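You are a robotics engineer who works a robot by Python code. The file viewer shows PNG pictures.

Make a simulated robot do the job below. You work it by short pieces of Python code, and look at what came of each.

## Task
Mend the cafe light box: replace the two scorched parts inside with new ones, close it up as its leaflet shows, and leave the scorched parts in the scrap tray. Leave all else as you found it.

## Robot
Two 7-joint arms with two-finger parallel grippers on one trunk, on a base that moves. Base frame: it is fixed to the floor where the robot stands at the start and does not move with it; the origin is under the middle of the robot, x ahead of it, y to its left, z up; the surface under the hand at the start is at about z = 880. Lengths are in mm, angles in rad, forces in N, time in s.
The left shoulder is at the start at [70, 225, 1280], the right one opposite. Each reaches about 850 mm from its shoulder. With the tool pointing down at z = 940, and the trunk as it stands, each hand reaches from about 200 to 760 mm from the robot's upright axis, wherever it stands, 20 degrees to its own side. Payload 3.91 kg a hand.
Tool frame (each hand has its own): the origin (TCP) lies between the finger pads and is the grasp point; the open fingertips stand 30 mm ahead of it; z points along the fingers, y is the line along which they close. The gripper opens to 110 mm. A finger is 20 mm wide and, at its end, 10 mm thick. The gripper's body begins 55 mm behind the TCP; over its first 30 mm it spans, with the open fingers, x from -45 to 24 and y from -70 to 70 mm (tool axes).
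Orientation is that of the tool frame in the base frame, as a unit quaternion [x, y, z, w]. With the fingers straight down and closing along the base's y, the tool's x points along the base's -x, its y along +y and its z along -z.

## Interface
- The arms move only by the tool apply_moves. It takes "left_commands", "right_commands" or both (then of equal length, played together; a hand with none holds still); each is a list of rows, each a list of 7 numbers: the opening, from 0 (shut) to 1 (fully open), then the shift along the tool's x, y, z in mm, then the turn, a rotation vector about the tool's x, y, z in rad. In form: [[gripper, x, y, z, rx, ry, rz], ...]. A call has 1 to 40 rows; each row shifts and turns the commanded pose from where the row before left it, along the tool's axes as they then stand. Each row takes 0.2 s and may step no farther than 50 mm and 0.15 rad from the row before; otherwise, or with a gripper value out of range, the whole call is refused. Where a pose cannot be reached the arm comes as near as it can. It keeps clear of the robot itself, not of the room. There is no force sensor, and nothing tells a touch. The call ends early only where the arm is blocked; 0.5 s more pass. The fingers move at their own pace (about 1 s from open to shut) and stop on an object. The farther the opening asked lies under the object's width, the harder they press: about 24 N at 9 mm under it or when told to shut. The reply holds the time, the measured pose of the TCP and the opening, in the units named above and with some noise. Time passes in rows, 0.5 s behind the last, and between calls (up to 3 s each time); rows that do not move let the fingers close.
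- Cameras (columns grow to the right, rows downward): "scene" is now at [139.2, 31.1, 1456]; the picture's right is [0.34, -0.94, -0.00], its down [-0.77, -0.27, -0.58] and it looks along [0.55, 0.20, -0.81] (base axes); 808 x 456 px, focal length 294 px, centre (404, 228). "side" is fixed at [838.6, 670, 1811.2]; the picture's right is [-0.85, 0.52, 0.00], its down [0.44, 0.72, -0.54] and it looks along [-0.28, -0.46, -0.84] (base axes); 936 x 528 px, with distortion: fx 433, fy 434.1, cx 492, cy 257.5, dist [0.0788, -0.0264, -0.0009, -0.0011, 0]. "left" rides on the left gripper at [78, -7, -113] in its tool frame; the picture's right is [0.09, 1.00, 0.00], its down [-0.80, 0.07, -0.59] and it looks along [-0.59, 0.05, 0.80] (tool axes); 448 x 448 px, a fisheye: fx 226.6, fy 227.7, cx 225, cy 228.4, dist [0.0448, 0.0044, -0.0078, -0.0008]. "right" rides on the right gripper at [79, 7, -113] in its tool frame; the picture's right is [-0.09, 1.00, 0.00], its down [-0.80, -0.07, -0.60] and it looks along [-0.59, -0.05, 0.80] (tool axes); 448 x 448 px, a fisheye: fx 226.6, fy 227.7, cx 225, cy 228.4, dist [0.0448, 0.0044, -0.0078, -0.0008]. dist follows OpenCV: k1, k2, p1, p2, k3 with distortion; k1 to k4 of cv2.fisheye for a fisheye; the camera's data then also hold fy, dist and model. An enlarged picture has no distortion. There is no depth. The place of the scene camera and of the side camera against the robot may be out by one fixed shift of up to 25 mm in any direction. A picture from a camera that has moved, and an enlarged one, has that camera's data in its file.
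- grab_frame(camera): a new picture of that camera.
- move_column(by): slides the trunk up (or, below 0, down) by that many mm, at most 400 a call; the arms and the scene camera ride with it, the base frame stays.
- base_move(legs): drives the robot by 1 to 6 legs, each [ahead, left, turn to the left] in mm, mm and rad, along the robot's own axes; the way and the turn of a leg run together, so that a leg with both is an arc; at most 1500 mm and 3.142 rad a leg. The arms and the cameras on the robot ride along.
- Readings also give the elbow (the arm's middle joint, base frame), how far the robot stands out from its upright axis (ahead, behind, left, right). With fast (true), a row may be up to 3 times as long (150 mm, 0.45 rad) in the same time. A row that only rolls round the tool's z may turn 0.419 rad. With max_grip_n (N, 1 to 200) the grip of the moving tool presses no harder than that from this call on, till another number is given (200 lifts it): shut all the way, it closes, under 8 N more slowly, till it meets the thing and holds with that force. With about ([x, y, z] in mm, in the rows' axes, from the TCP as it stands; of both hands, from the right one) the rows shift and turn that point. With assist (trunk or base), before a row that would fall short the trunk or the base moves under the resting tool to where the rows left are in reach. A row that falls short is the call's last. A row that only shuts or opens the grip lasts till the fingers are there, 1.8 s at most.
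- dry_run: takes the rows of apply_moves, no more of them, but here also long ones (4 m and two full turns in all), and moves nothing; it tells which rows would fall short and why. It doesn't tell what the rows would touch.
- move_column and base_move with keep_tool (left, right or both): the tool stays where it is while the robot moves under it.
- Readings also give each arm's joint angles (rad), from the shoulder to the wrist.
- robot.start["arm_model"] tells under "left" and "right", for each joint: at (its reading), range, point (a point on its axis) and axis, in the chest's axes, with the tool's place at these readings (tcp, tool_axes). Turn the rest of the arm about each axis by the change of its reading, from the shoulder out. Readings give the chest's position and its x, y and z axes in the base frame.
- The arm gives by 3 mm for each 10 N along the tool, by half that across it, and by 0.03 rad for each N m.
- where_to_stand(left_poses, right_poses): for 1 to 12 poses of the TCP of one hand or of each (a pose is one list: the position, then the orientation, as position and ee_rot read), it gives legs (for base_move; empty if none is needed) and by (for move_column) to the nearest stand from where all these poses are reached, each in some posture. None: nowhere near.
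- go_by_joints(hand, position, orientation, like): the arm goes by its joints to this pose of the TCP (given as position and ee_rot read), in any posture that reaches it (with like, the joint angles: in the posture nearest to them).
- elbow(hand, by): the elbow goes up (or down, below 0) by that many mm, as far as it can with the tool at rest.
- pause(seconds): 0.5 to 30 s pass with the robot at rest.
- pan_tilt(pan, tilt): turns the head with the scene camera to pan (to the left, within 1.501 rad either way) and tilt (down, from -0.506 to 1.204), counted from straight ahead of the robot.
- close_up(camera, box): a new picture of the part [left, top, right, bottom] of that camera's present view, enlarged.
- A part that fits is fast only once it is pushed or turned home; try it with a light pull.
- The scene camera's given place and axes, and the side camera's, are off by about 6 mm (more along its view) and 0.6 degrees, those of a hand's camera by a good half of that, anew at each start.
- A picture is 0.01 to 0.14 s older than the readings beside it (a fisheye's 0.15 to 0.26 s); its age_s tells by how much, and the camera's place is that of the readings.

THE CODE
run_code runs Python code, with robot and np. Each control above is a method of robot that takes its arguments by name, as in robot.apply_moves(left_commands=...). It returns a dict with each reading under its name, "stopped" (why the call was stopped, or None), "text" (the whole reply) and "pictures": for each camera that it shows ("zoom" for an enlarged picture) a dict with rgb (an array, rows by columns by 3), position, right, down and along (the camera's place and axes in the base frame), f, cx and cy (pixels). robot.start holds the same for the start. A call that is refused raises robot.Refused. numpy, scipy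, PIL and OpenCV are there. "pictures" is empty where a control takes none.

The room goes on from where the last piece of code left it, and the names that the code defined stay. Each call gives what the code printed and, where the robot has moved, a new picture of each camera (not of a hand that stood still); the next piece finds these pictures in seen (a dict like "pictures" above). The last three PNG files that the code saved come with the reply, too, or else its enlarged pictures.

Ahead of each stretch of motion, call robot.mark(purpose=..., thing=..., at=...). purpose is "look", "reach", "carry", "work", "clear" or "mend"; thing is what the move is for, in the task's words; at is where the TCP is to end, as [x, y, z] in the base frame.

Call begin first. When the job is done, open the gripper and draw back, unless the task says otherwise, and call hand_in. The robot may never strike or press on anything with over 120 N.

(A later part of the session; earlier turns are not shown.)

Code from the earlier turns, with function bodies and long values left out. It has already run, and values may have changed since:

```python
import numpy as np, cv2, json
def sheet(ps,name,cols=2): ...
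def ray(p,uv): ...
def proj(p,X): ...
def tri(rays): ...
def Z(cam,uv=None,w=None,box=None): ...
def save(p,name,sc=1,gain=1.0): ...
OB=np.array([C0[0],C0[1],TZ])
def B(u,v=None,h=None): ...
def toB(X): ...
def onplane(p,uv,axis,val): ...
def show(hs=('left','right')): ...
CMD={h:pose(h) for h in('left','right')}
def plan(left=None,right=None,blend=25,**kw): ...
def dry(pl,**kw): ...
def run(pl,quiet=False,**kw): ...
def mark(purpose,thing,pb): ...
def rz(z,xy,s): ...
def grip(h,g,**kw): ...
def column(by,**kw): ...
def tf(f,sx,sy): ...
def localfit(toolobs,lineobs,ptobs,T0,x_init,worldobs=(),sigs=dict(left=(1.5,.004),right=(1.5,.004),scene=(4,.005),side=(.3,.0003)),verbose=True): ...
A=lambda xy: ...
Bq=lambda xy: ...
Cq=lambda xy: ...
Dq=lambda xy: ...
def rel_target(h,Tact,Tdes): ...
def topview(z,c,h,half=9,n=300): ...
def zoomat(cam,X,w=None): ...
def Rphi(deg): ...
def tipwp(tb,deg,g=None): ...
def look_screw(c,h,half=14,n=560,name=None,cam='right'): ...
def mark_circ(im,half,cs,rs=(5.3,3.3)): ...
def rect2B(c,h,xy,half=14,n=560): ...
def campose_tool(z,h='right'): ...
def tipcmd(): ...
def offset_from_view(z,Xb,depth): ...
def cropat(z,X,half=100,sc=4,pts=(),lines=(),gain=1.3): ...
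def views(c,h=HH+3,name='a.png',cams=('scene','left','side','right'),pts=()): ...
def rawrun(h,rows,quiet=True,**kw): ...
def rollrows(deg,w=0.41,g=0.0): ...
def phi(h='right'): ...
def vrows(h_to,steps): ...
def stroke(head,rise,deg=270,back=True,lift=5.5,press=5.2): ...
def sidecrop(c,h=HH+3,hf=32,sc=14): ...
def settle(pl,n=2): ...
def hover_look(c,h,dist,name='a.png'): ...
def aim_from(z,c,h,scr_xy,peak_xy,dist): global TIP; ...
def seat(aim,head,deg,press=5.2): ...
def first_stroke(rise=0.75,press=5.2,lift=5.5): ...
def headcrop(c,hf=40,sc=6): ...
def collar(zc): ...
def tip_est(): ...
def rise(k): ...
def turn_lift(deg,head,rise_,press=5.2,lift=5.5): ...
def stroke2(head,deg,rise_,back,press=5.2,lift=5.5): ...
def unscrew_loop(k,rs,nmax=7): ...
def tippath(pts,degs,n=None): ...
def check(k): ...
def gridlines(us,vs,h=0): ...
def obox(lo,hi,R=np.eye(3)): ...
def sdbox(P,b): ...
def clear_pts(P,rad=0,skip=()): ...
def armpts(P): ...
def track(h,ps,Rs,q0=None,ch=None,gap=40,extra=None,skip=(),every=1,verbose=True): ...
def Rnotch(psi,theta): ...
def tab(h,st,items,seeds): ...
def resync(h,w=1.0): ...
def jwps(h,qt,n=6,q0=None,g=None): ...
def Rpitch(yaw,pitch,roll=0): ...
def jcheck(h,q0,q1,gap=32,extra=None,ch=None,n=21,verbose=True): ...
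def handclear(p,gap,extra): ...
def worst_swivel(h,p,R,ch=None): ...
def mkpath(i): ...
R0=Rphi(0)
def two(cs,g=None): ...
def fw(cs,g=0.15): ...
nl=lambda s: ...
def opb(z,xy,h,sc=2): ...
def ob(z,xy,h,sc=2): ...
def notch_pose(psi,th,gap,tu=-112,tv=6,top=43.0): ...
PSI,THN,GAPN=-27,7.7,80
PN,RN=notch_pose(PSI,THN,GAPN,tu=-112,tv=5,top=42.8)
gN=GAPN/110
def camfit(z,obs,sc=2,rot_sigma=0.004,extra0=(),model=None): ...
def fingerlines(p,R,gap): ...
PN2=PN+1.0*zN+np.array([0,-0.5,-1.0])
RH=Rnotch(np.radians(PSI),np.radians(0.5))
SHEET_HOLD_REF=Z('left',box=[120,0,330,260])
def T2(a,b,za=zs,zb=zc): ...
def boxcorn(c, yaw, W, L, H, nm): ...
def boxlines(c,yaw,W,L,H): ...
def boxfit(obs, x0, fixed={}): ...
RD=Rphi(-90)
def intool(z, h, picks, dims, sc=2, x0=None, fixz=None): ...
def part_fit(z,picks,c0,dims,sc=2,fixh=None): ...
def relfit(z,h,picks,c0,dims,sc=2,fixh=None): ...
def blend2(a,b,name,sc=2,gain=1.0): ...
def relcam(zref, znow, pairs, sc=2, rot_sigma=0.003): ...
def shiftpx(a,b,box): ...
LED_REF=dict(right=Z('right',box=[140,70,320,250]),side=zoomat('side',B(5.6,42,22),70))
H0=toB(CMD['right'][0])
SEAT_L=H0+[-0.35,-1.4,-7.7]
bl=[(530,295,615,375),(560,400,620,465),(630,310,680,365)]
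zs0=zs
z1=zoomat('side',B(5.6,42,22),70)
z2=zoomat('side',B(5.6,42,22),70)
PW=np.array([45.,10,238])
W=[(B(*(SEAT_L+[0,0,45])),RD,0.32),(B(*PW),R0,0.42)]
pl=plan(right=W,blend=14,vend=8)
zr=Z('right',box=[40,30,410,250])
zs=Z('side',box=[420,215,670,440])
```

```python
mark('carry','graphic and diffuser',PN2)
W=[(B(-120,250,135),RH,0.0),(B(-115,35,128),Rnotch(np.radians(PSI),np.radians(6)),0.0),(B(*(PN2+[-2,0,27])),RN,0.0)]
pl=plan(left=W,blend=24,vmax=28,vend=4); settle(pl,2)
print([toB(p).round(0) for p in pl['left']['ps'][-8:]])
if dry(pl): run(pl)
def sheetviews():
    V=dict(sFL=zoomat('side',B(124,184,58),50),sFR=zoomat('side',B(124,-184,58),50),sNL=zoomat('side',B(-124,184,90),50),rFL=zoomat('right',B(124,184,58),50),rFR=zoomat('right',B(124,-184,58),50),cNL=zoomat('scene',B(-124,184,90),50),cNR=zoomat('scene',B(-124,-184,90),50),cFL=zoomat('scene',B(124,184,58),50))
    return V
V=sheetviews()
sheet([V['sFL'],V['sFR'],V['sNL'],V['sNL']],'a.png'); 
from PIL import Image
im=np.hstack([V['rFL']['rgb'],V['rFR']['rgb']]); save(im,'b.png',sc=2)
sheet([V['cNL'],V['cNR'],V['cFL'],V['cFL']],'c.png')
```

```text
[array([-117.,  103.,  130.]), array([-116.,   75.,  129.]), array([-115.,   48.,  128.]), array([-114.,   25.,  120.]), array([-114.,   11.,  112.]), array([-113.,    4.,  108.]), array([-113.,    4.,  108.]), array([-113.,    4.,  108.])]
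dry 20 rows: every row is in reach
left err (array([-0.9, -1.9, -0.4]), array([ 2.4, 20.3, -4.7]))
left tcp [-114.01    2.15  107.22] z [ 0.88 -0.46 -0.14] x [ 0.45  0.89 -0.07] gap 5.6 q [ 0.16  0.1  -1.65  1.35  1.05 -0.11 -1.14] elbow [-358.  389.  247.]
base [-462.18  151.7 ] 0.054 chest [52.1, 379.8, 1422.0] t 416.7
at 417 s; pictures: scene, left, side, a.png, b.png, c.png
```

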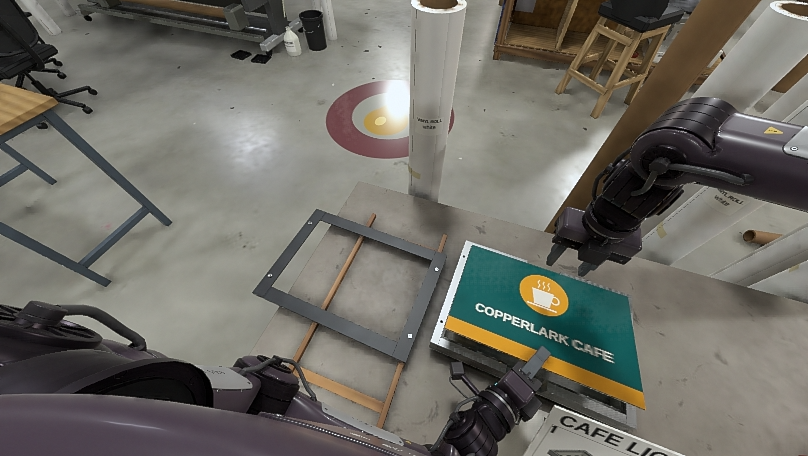

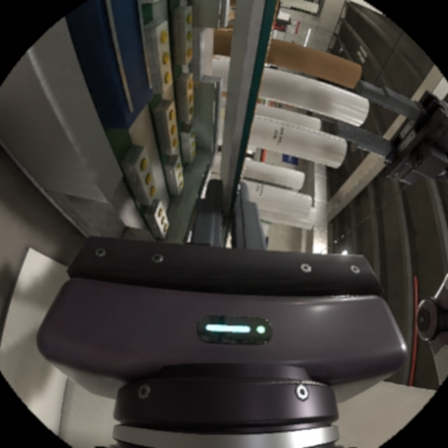

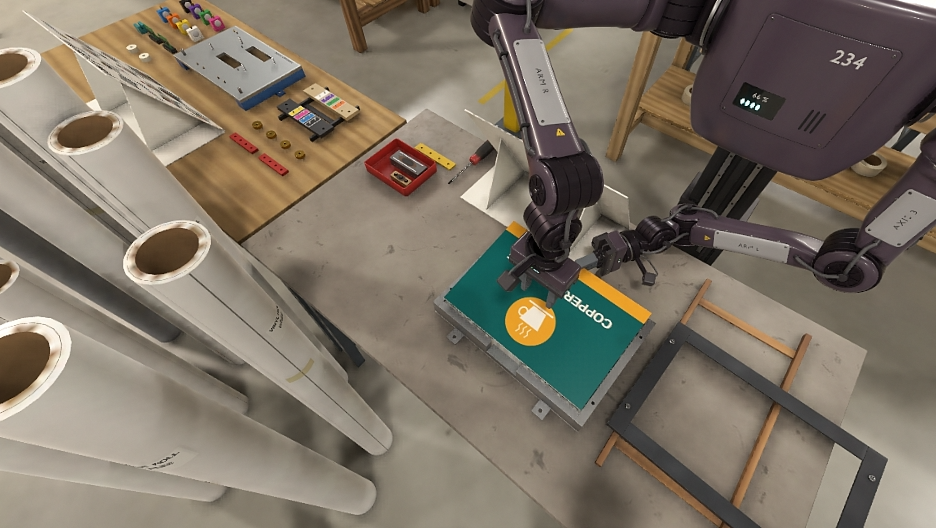

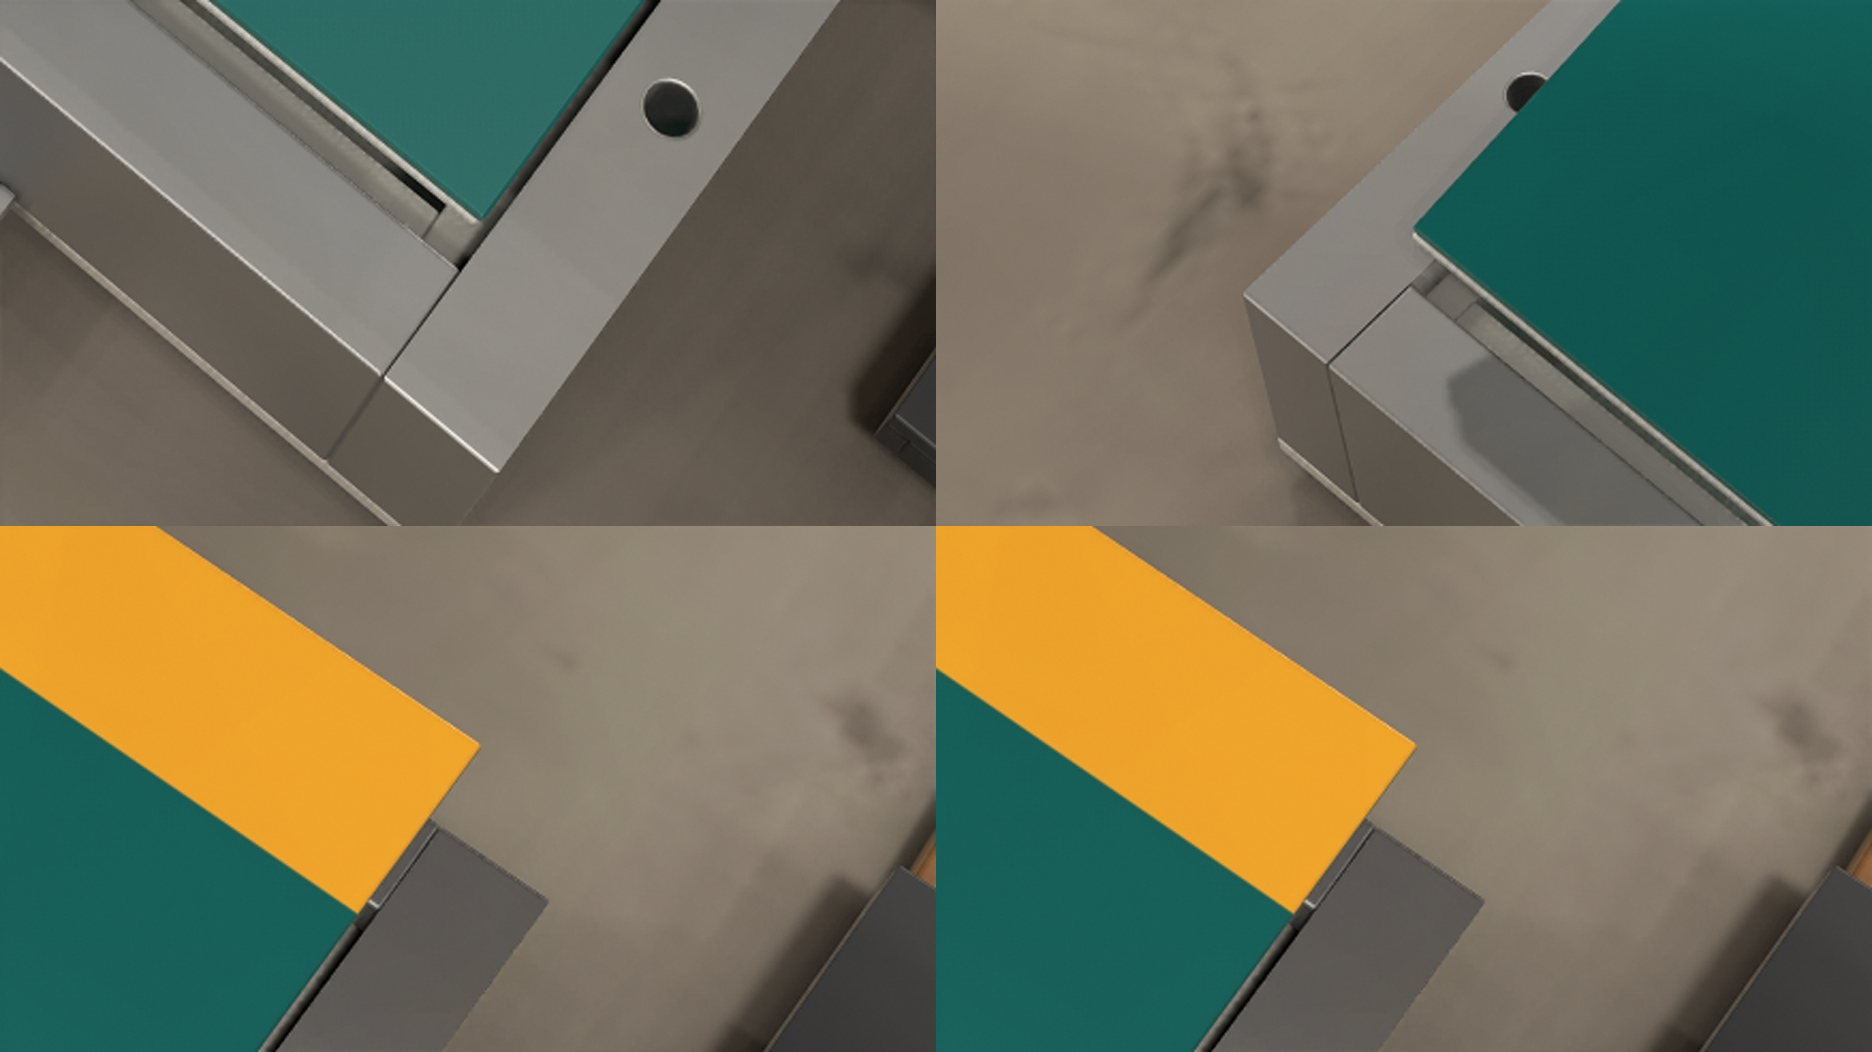

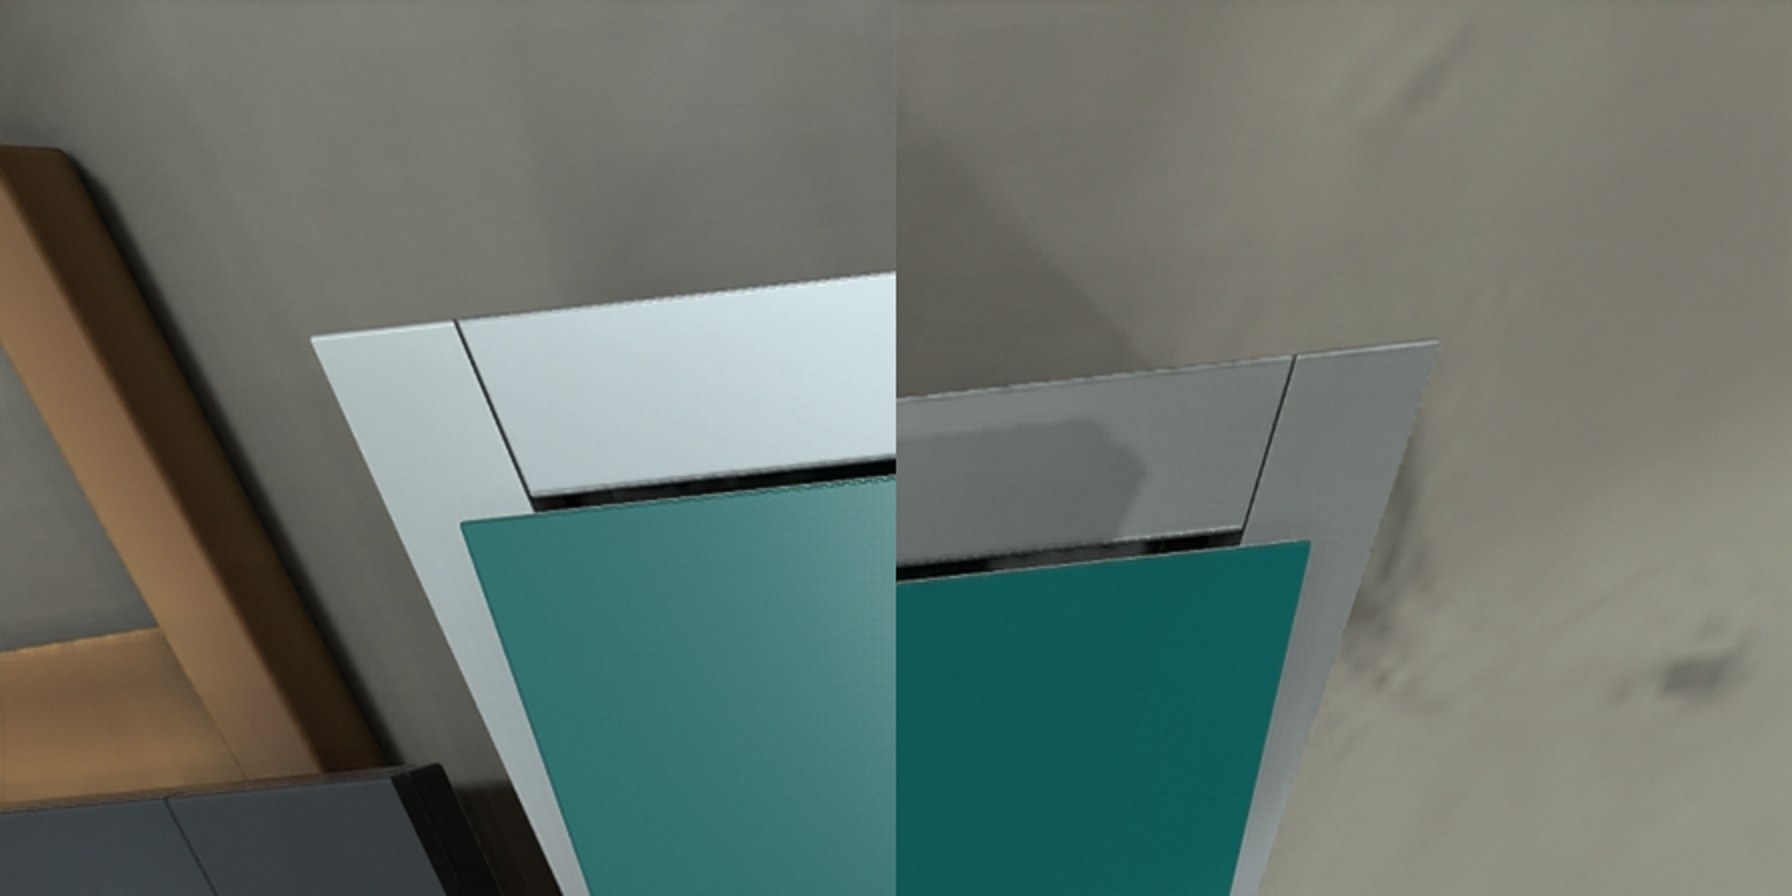

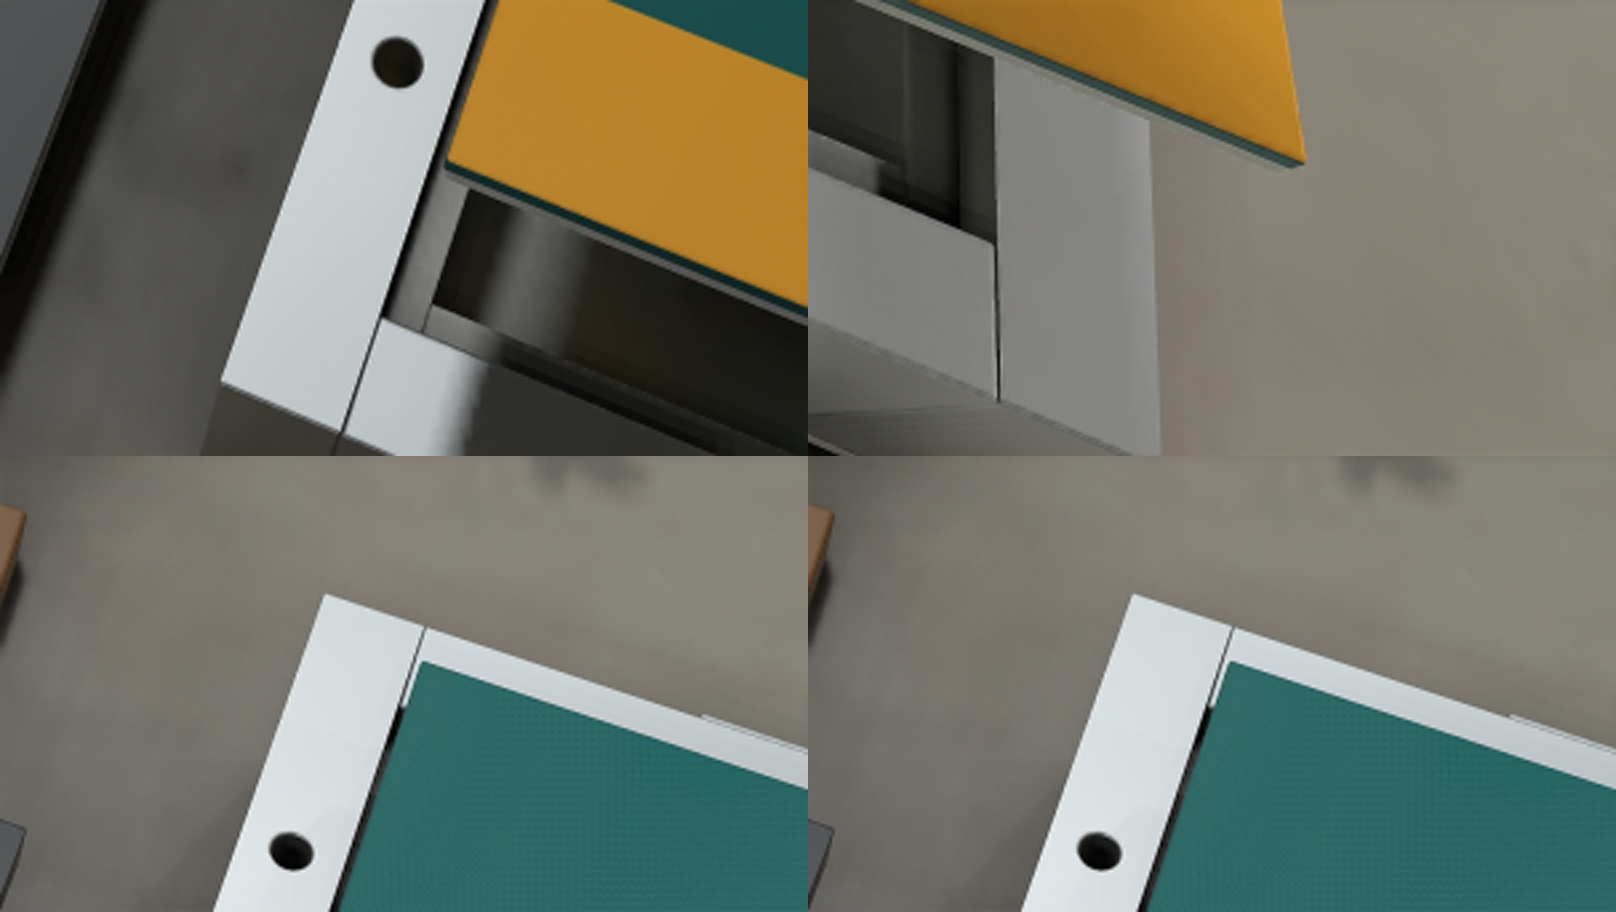

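```python
def relray(z,ref_xy,X,xy,sc=1):
    o,d=ray(z,np.array(ref_xy,float)/sc); Xb=B(*X)
    sh=(Xb-o)-np.dot(Xb-o,d)*d
    o2,d2=ray(z,np.array(xy,float)/sc); return (o2+sh,d2)
FLr,FRr,NLr,NRr=(124,184,52.5),(124,-184,52.5),(-124,184,52.5),(-124,-184,52.5)
def T3(rs):
    X,e=tri(rs); return toB(X).round(2),np.round(e,2)
print('FL',T3([relray(V['sFL'],(459,268),FLr,(484,218)),relray(V['rFL'],(532,498),FLr,(460,522),2),relray(V['cFL'],(402,251),FLr,(422,205))]))
print('FR',T3([relray(V['sFR'],(474,287),FRr,(477,228)),relray(V['rFR'],(347,529),FRr,(415,541),2)]))
print('NL',T3([relray(V['sNL'],(379,380),NLr,(481,219)),relray(V['cNL'],(381,316),NLr,(447,158))]))
o,d=relray(V['cNR'],(187,244),NRr,(499,161)); 
for h in (104,106,108): print('NR',toB(o+d*((OB[2]+h-o[2])/d[2])))
print('recess by side',onplane(V['sFL'],(459,268),2,52.5),onplane(V['sFR'],(474,287),2,52.5),onplane(V['sNL'],(379,380),2,52.5))
```

```text
FL (array([122.48, 183.28,  69.12]), array([0.22, 0.18, 0.2 ]))
FR (array([ 122.13, -183.11,   68.35]), array([0.2, 0.2]))
NL (array([-119.23,  183.  ,  109.03]), array([0.04, 0.04]))
NR [-117.77 -186.12  104.  ]
NR [-118.43 -184.87  106.  ]
NR [-119.09 -183.63  108.  ]
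recess by side [123.52 183.31  52.5 ] [ 124.04 -182.74   52.5 ] [-123.65  183.25   52.5 ]
at 417 s; pictures: none, as the robot has not moved
```

```python
H0=toB(CMD['left'][0])
pl=plan(left=[(B(*(H0+[-0.8,0,-15])),RN,0.0)],vmax=3.5,vend=2); settle(pl,1); run(pl)
V=sheetviews()
sheet([V['sFL'],V['sFR']],'a.png'); im=np.hstack([V['rFL']['rgb'],V['rFR']['rgb']]); save(im,'b.png',sc=2)
sheet([V['cNL'],V['cFL']],'c.png')
```

```text
left err (array([ 0.1, -2.3,  0.2]), array([ 2.4, 20.3, -4.7]))
left tcp [-113.82    1.77   92.82] z [ 0.88 -0.46 -0.14] x [ 0.45  0.89 -0.07] gap 5.6 q [ 0.14  0.08 -1.65  1.28  1.04 -0.07 -1.1 ] elbow [-361.  387.  248.]
base [-462.18  151.7 ] 0.054 chest [52.0, 379.7, 1422.0] t 418.0
at 418 s; pictures: scene, left, side, a.png, b.png, c.png
```

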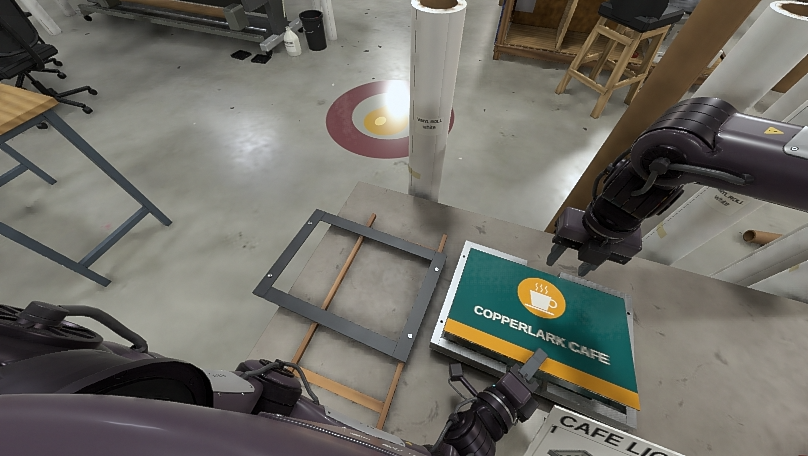

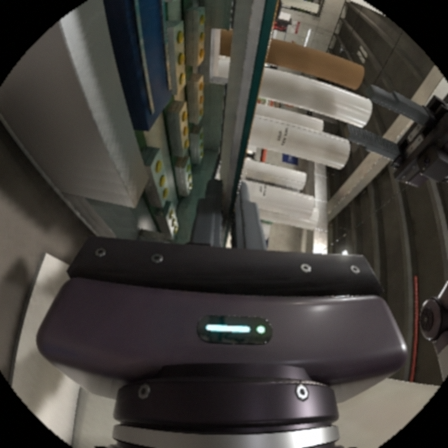

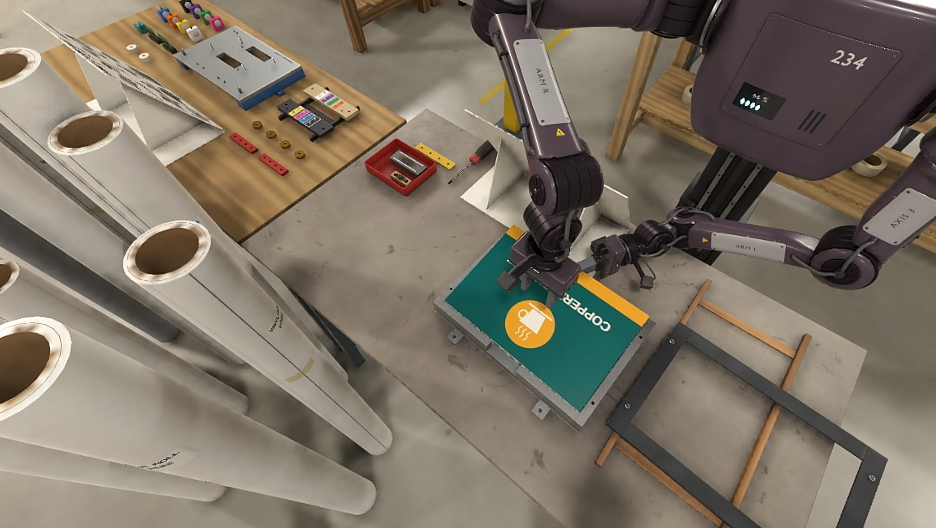

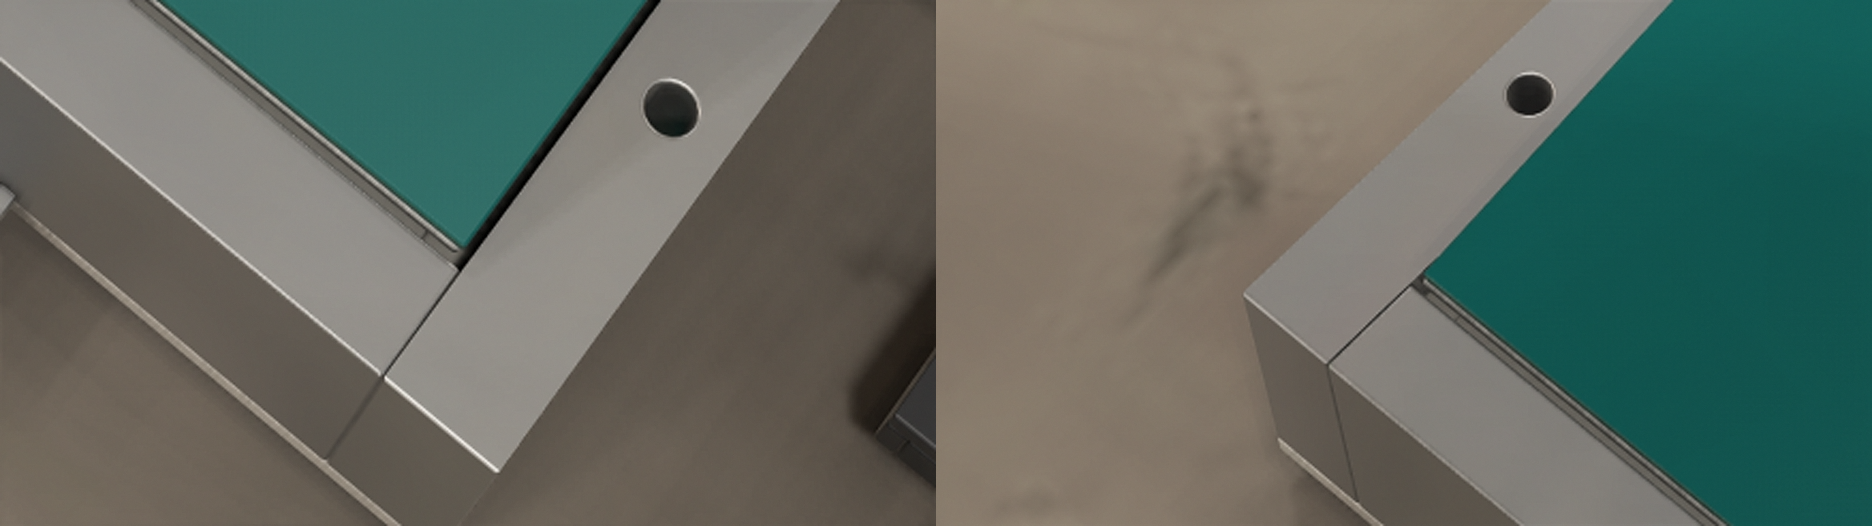

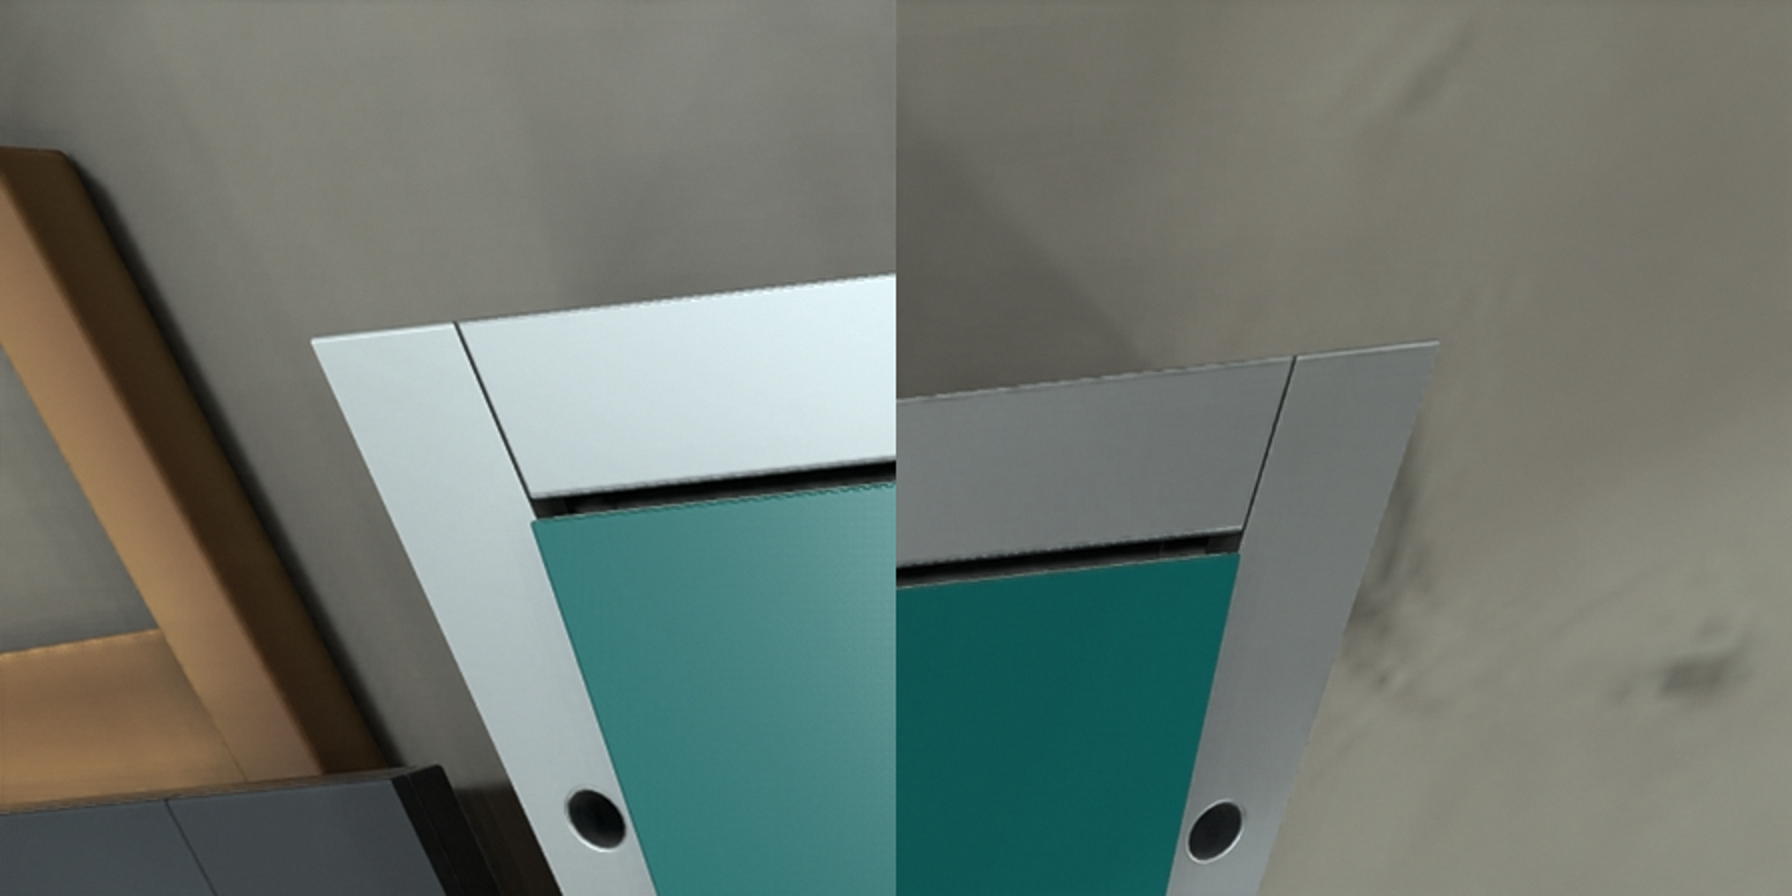

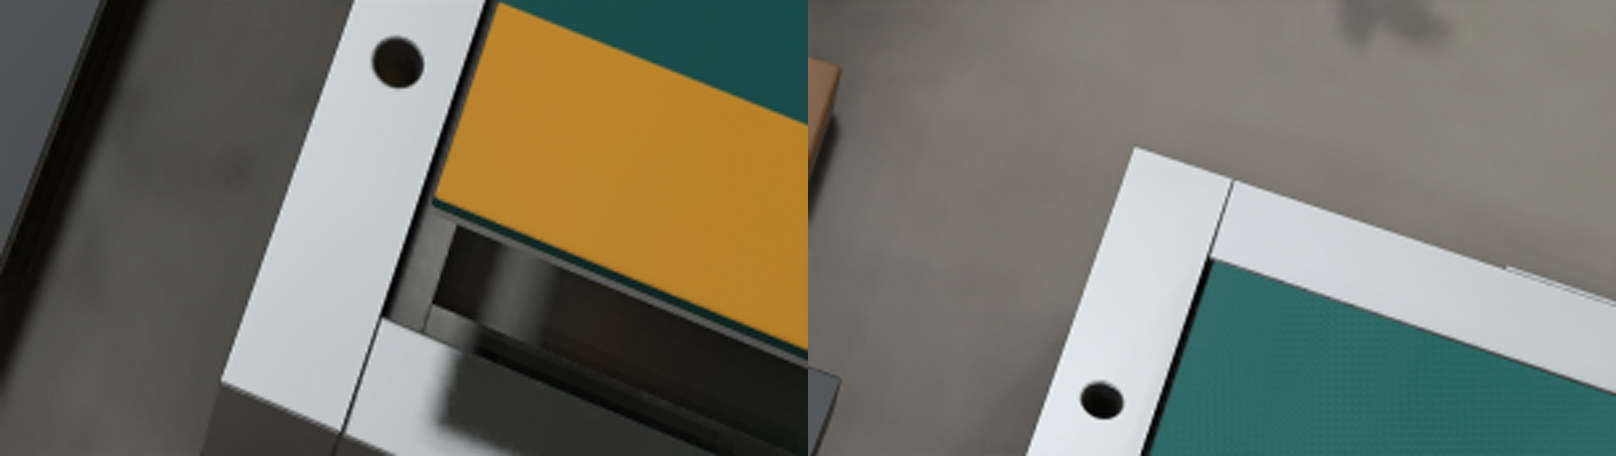

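```python
H1=toB(CMD['left'][0]); PN3=np.array([H1[0],H1[1]+0.2,PN2[2]])
pl=plan(left=[(B(*PN3),RN,0.0)],vmax=3.5,vend=2); run(pl)
grip('left',gN); show(('left',))
V=sheetviews()
V['cNL']=zoomat('scene',B(-124,184,52),50); V['cNR']=zoomat('scene',B(-124,-184,52),50); V['sNL']=zoomat('side',B(-124,184,52),50)
sheet([V['sFL'],V['sFR'],V['sNL'],zoomat('side',B(122,0,48),70)],'a.png'); im=np.hstack([V['rFL']['rgb'],V['rFR']['rgb']]); save(im,'b.png',sc=2)
sheet([V['cNL'],V['cNR']],'c.png')
```

```text
left err (array([-1.2, -0.8,  1.5]), array([ 1.8, -4.6, -7.4]))
left tcp [-115.08    3.43   82.12] z [ 0.88 -0.46 -0.12] x [ 0.46  0.89 -0.06] gap 5.5 q [ 0.14  0.05 -1.64  1.21  1.05 -0.02 -1.07] elbow [-366.  379.  247.]
base [-462.18  151.7 ] 0.054 chest [51.6, 379.5, 1422.0] t 419.1
left tcp [-115.05    3.84   82.42] z [ 0.88 -0.46 -0.12] x [ 0.46  0.89 -0.06] gap 79.4 q [ 0.13  0.06 -1.64  1.21  1.04 -0.02 -1.07] elbow [-366.  379.  247.]
base [-462.18  151.7 ] 0.054 chest [52.1, 379.7, 1423.9] t 420.3
at 420 s; pictures: scene, left, side, a.png, b.png, c.png
```

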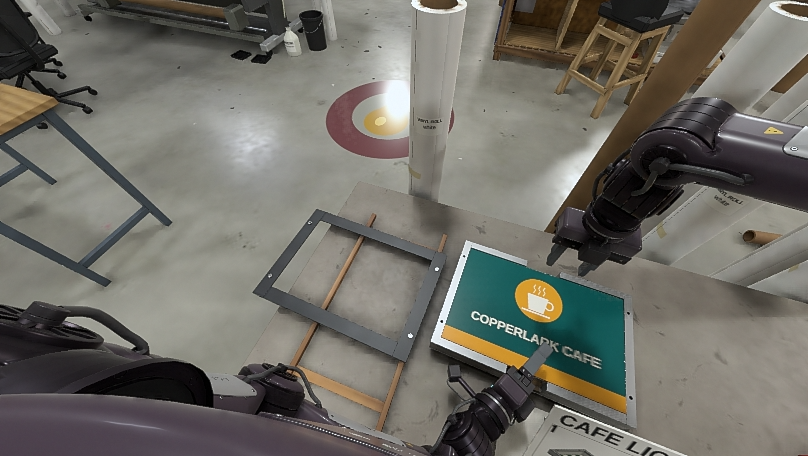

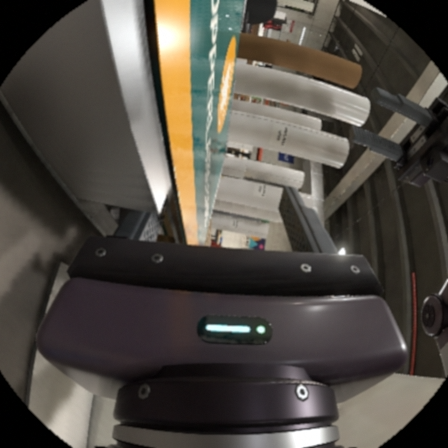

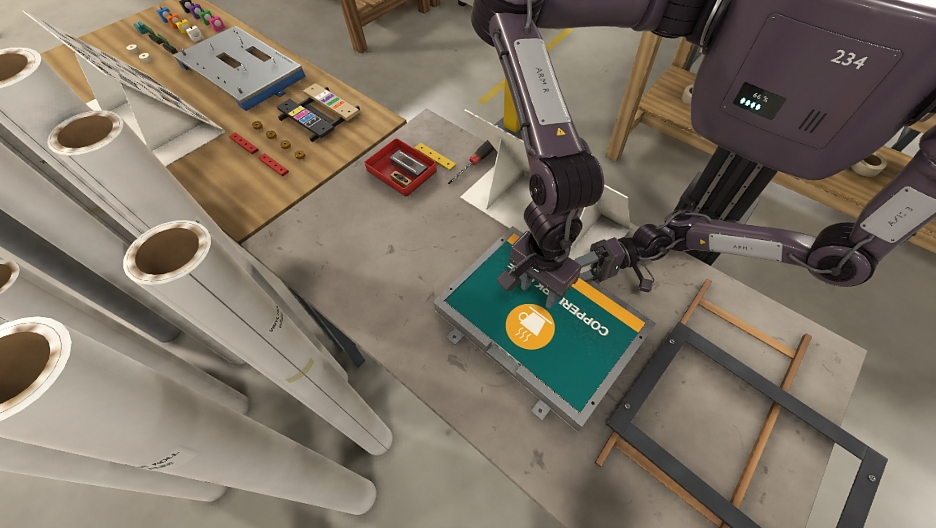

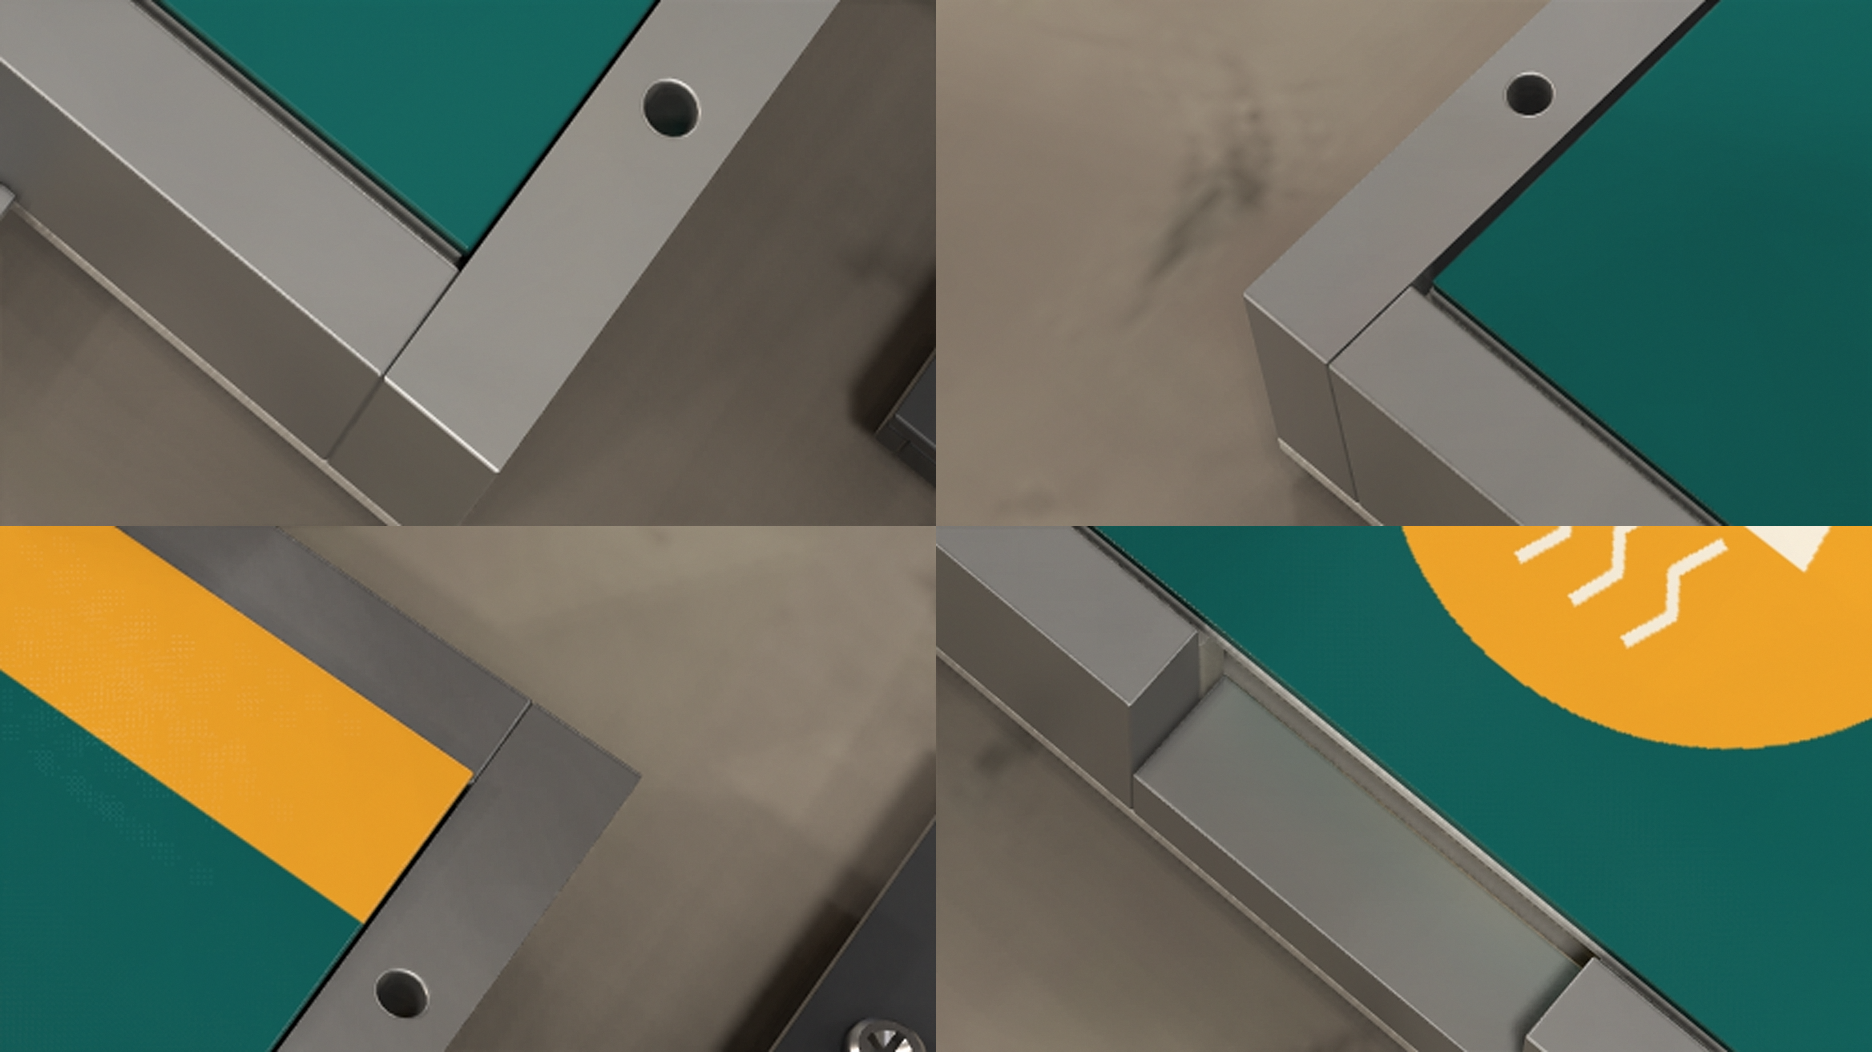

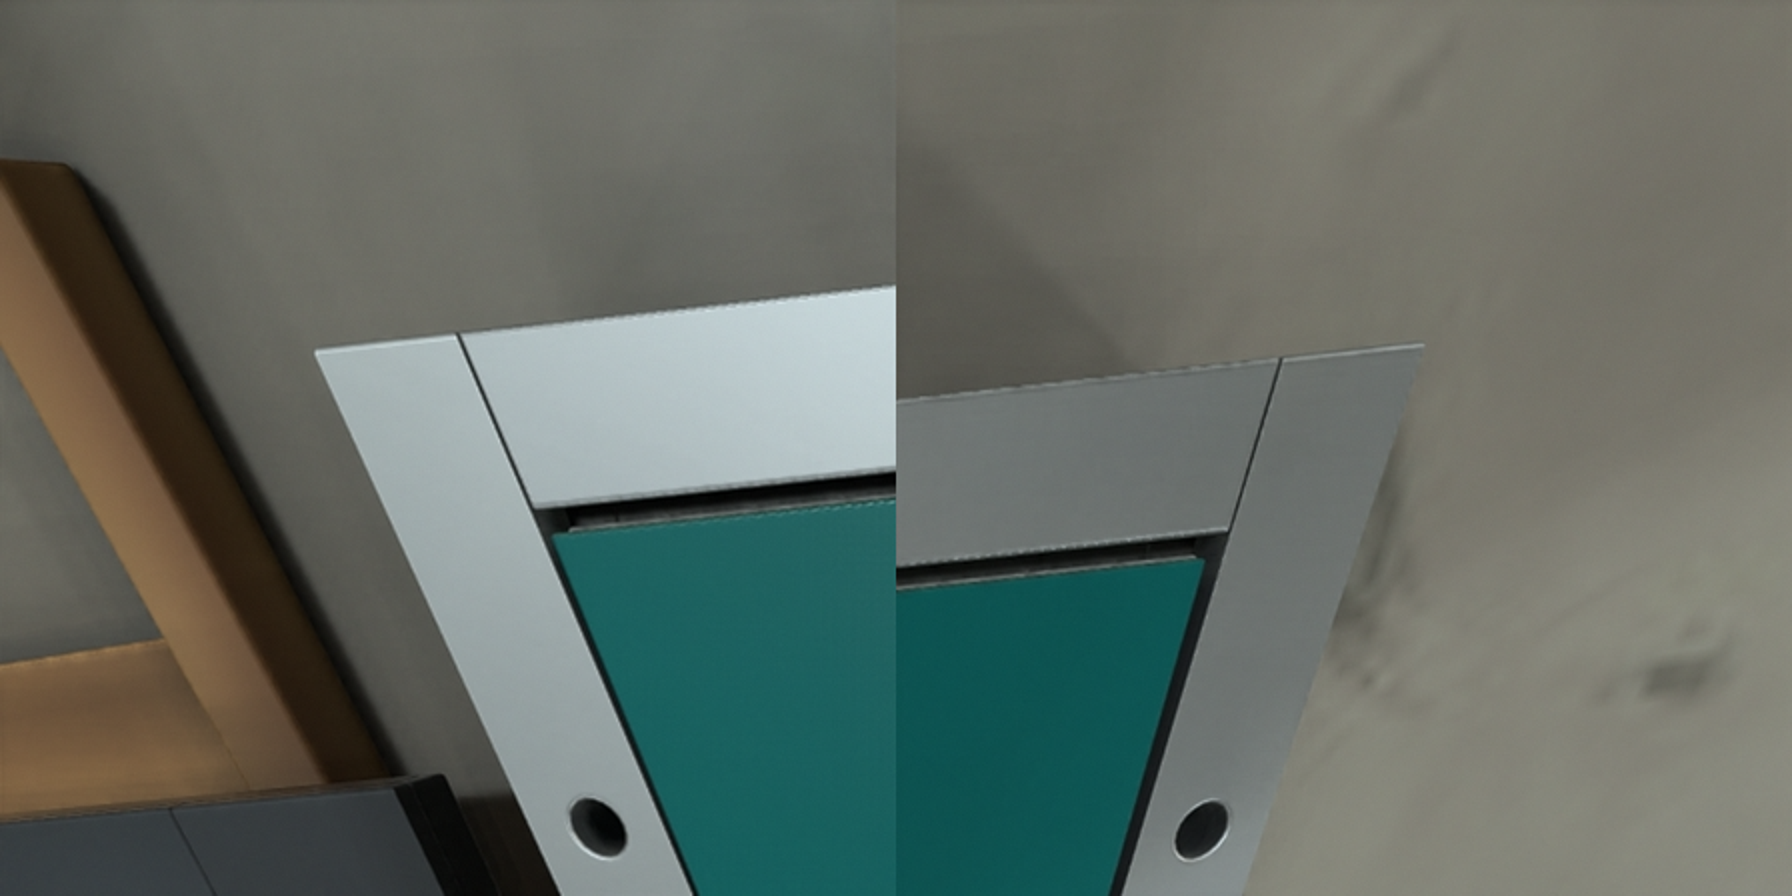

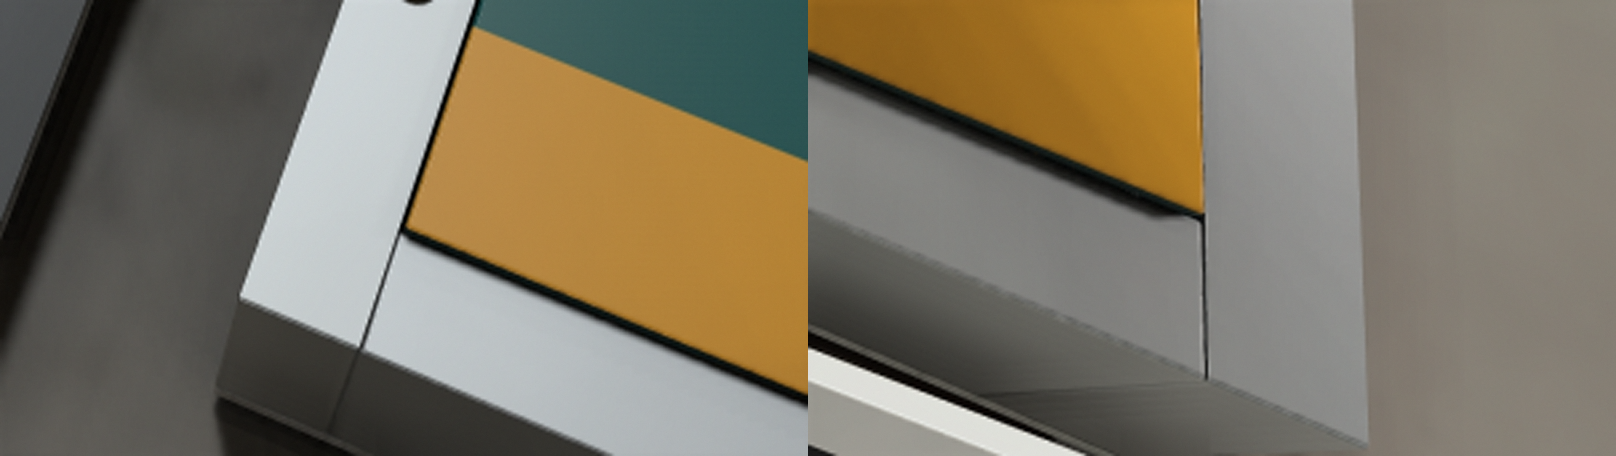

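```python
zl=Z('left',box=[130,170,220,250]); save(zl,'a.png',sc=2,gain=2.2)
zl2=Z('left',box=[110,20,220,130]); save(zl2,'b.png',sc=2,gain=1.3)
zc=zoomat('scene',B(-124,-35,50),45); save(zc,'c.png',sc=2,gain=1.6)
```

```text
at 420 s; pictures: a.png, b.png, c.png
```

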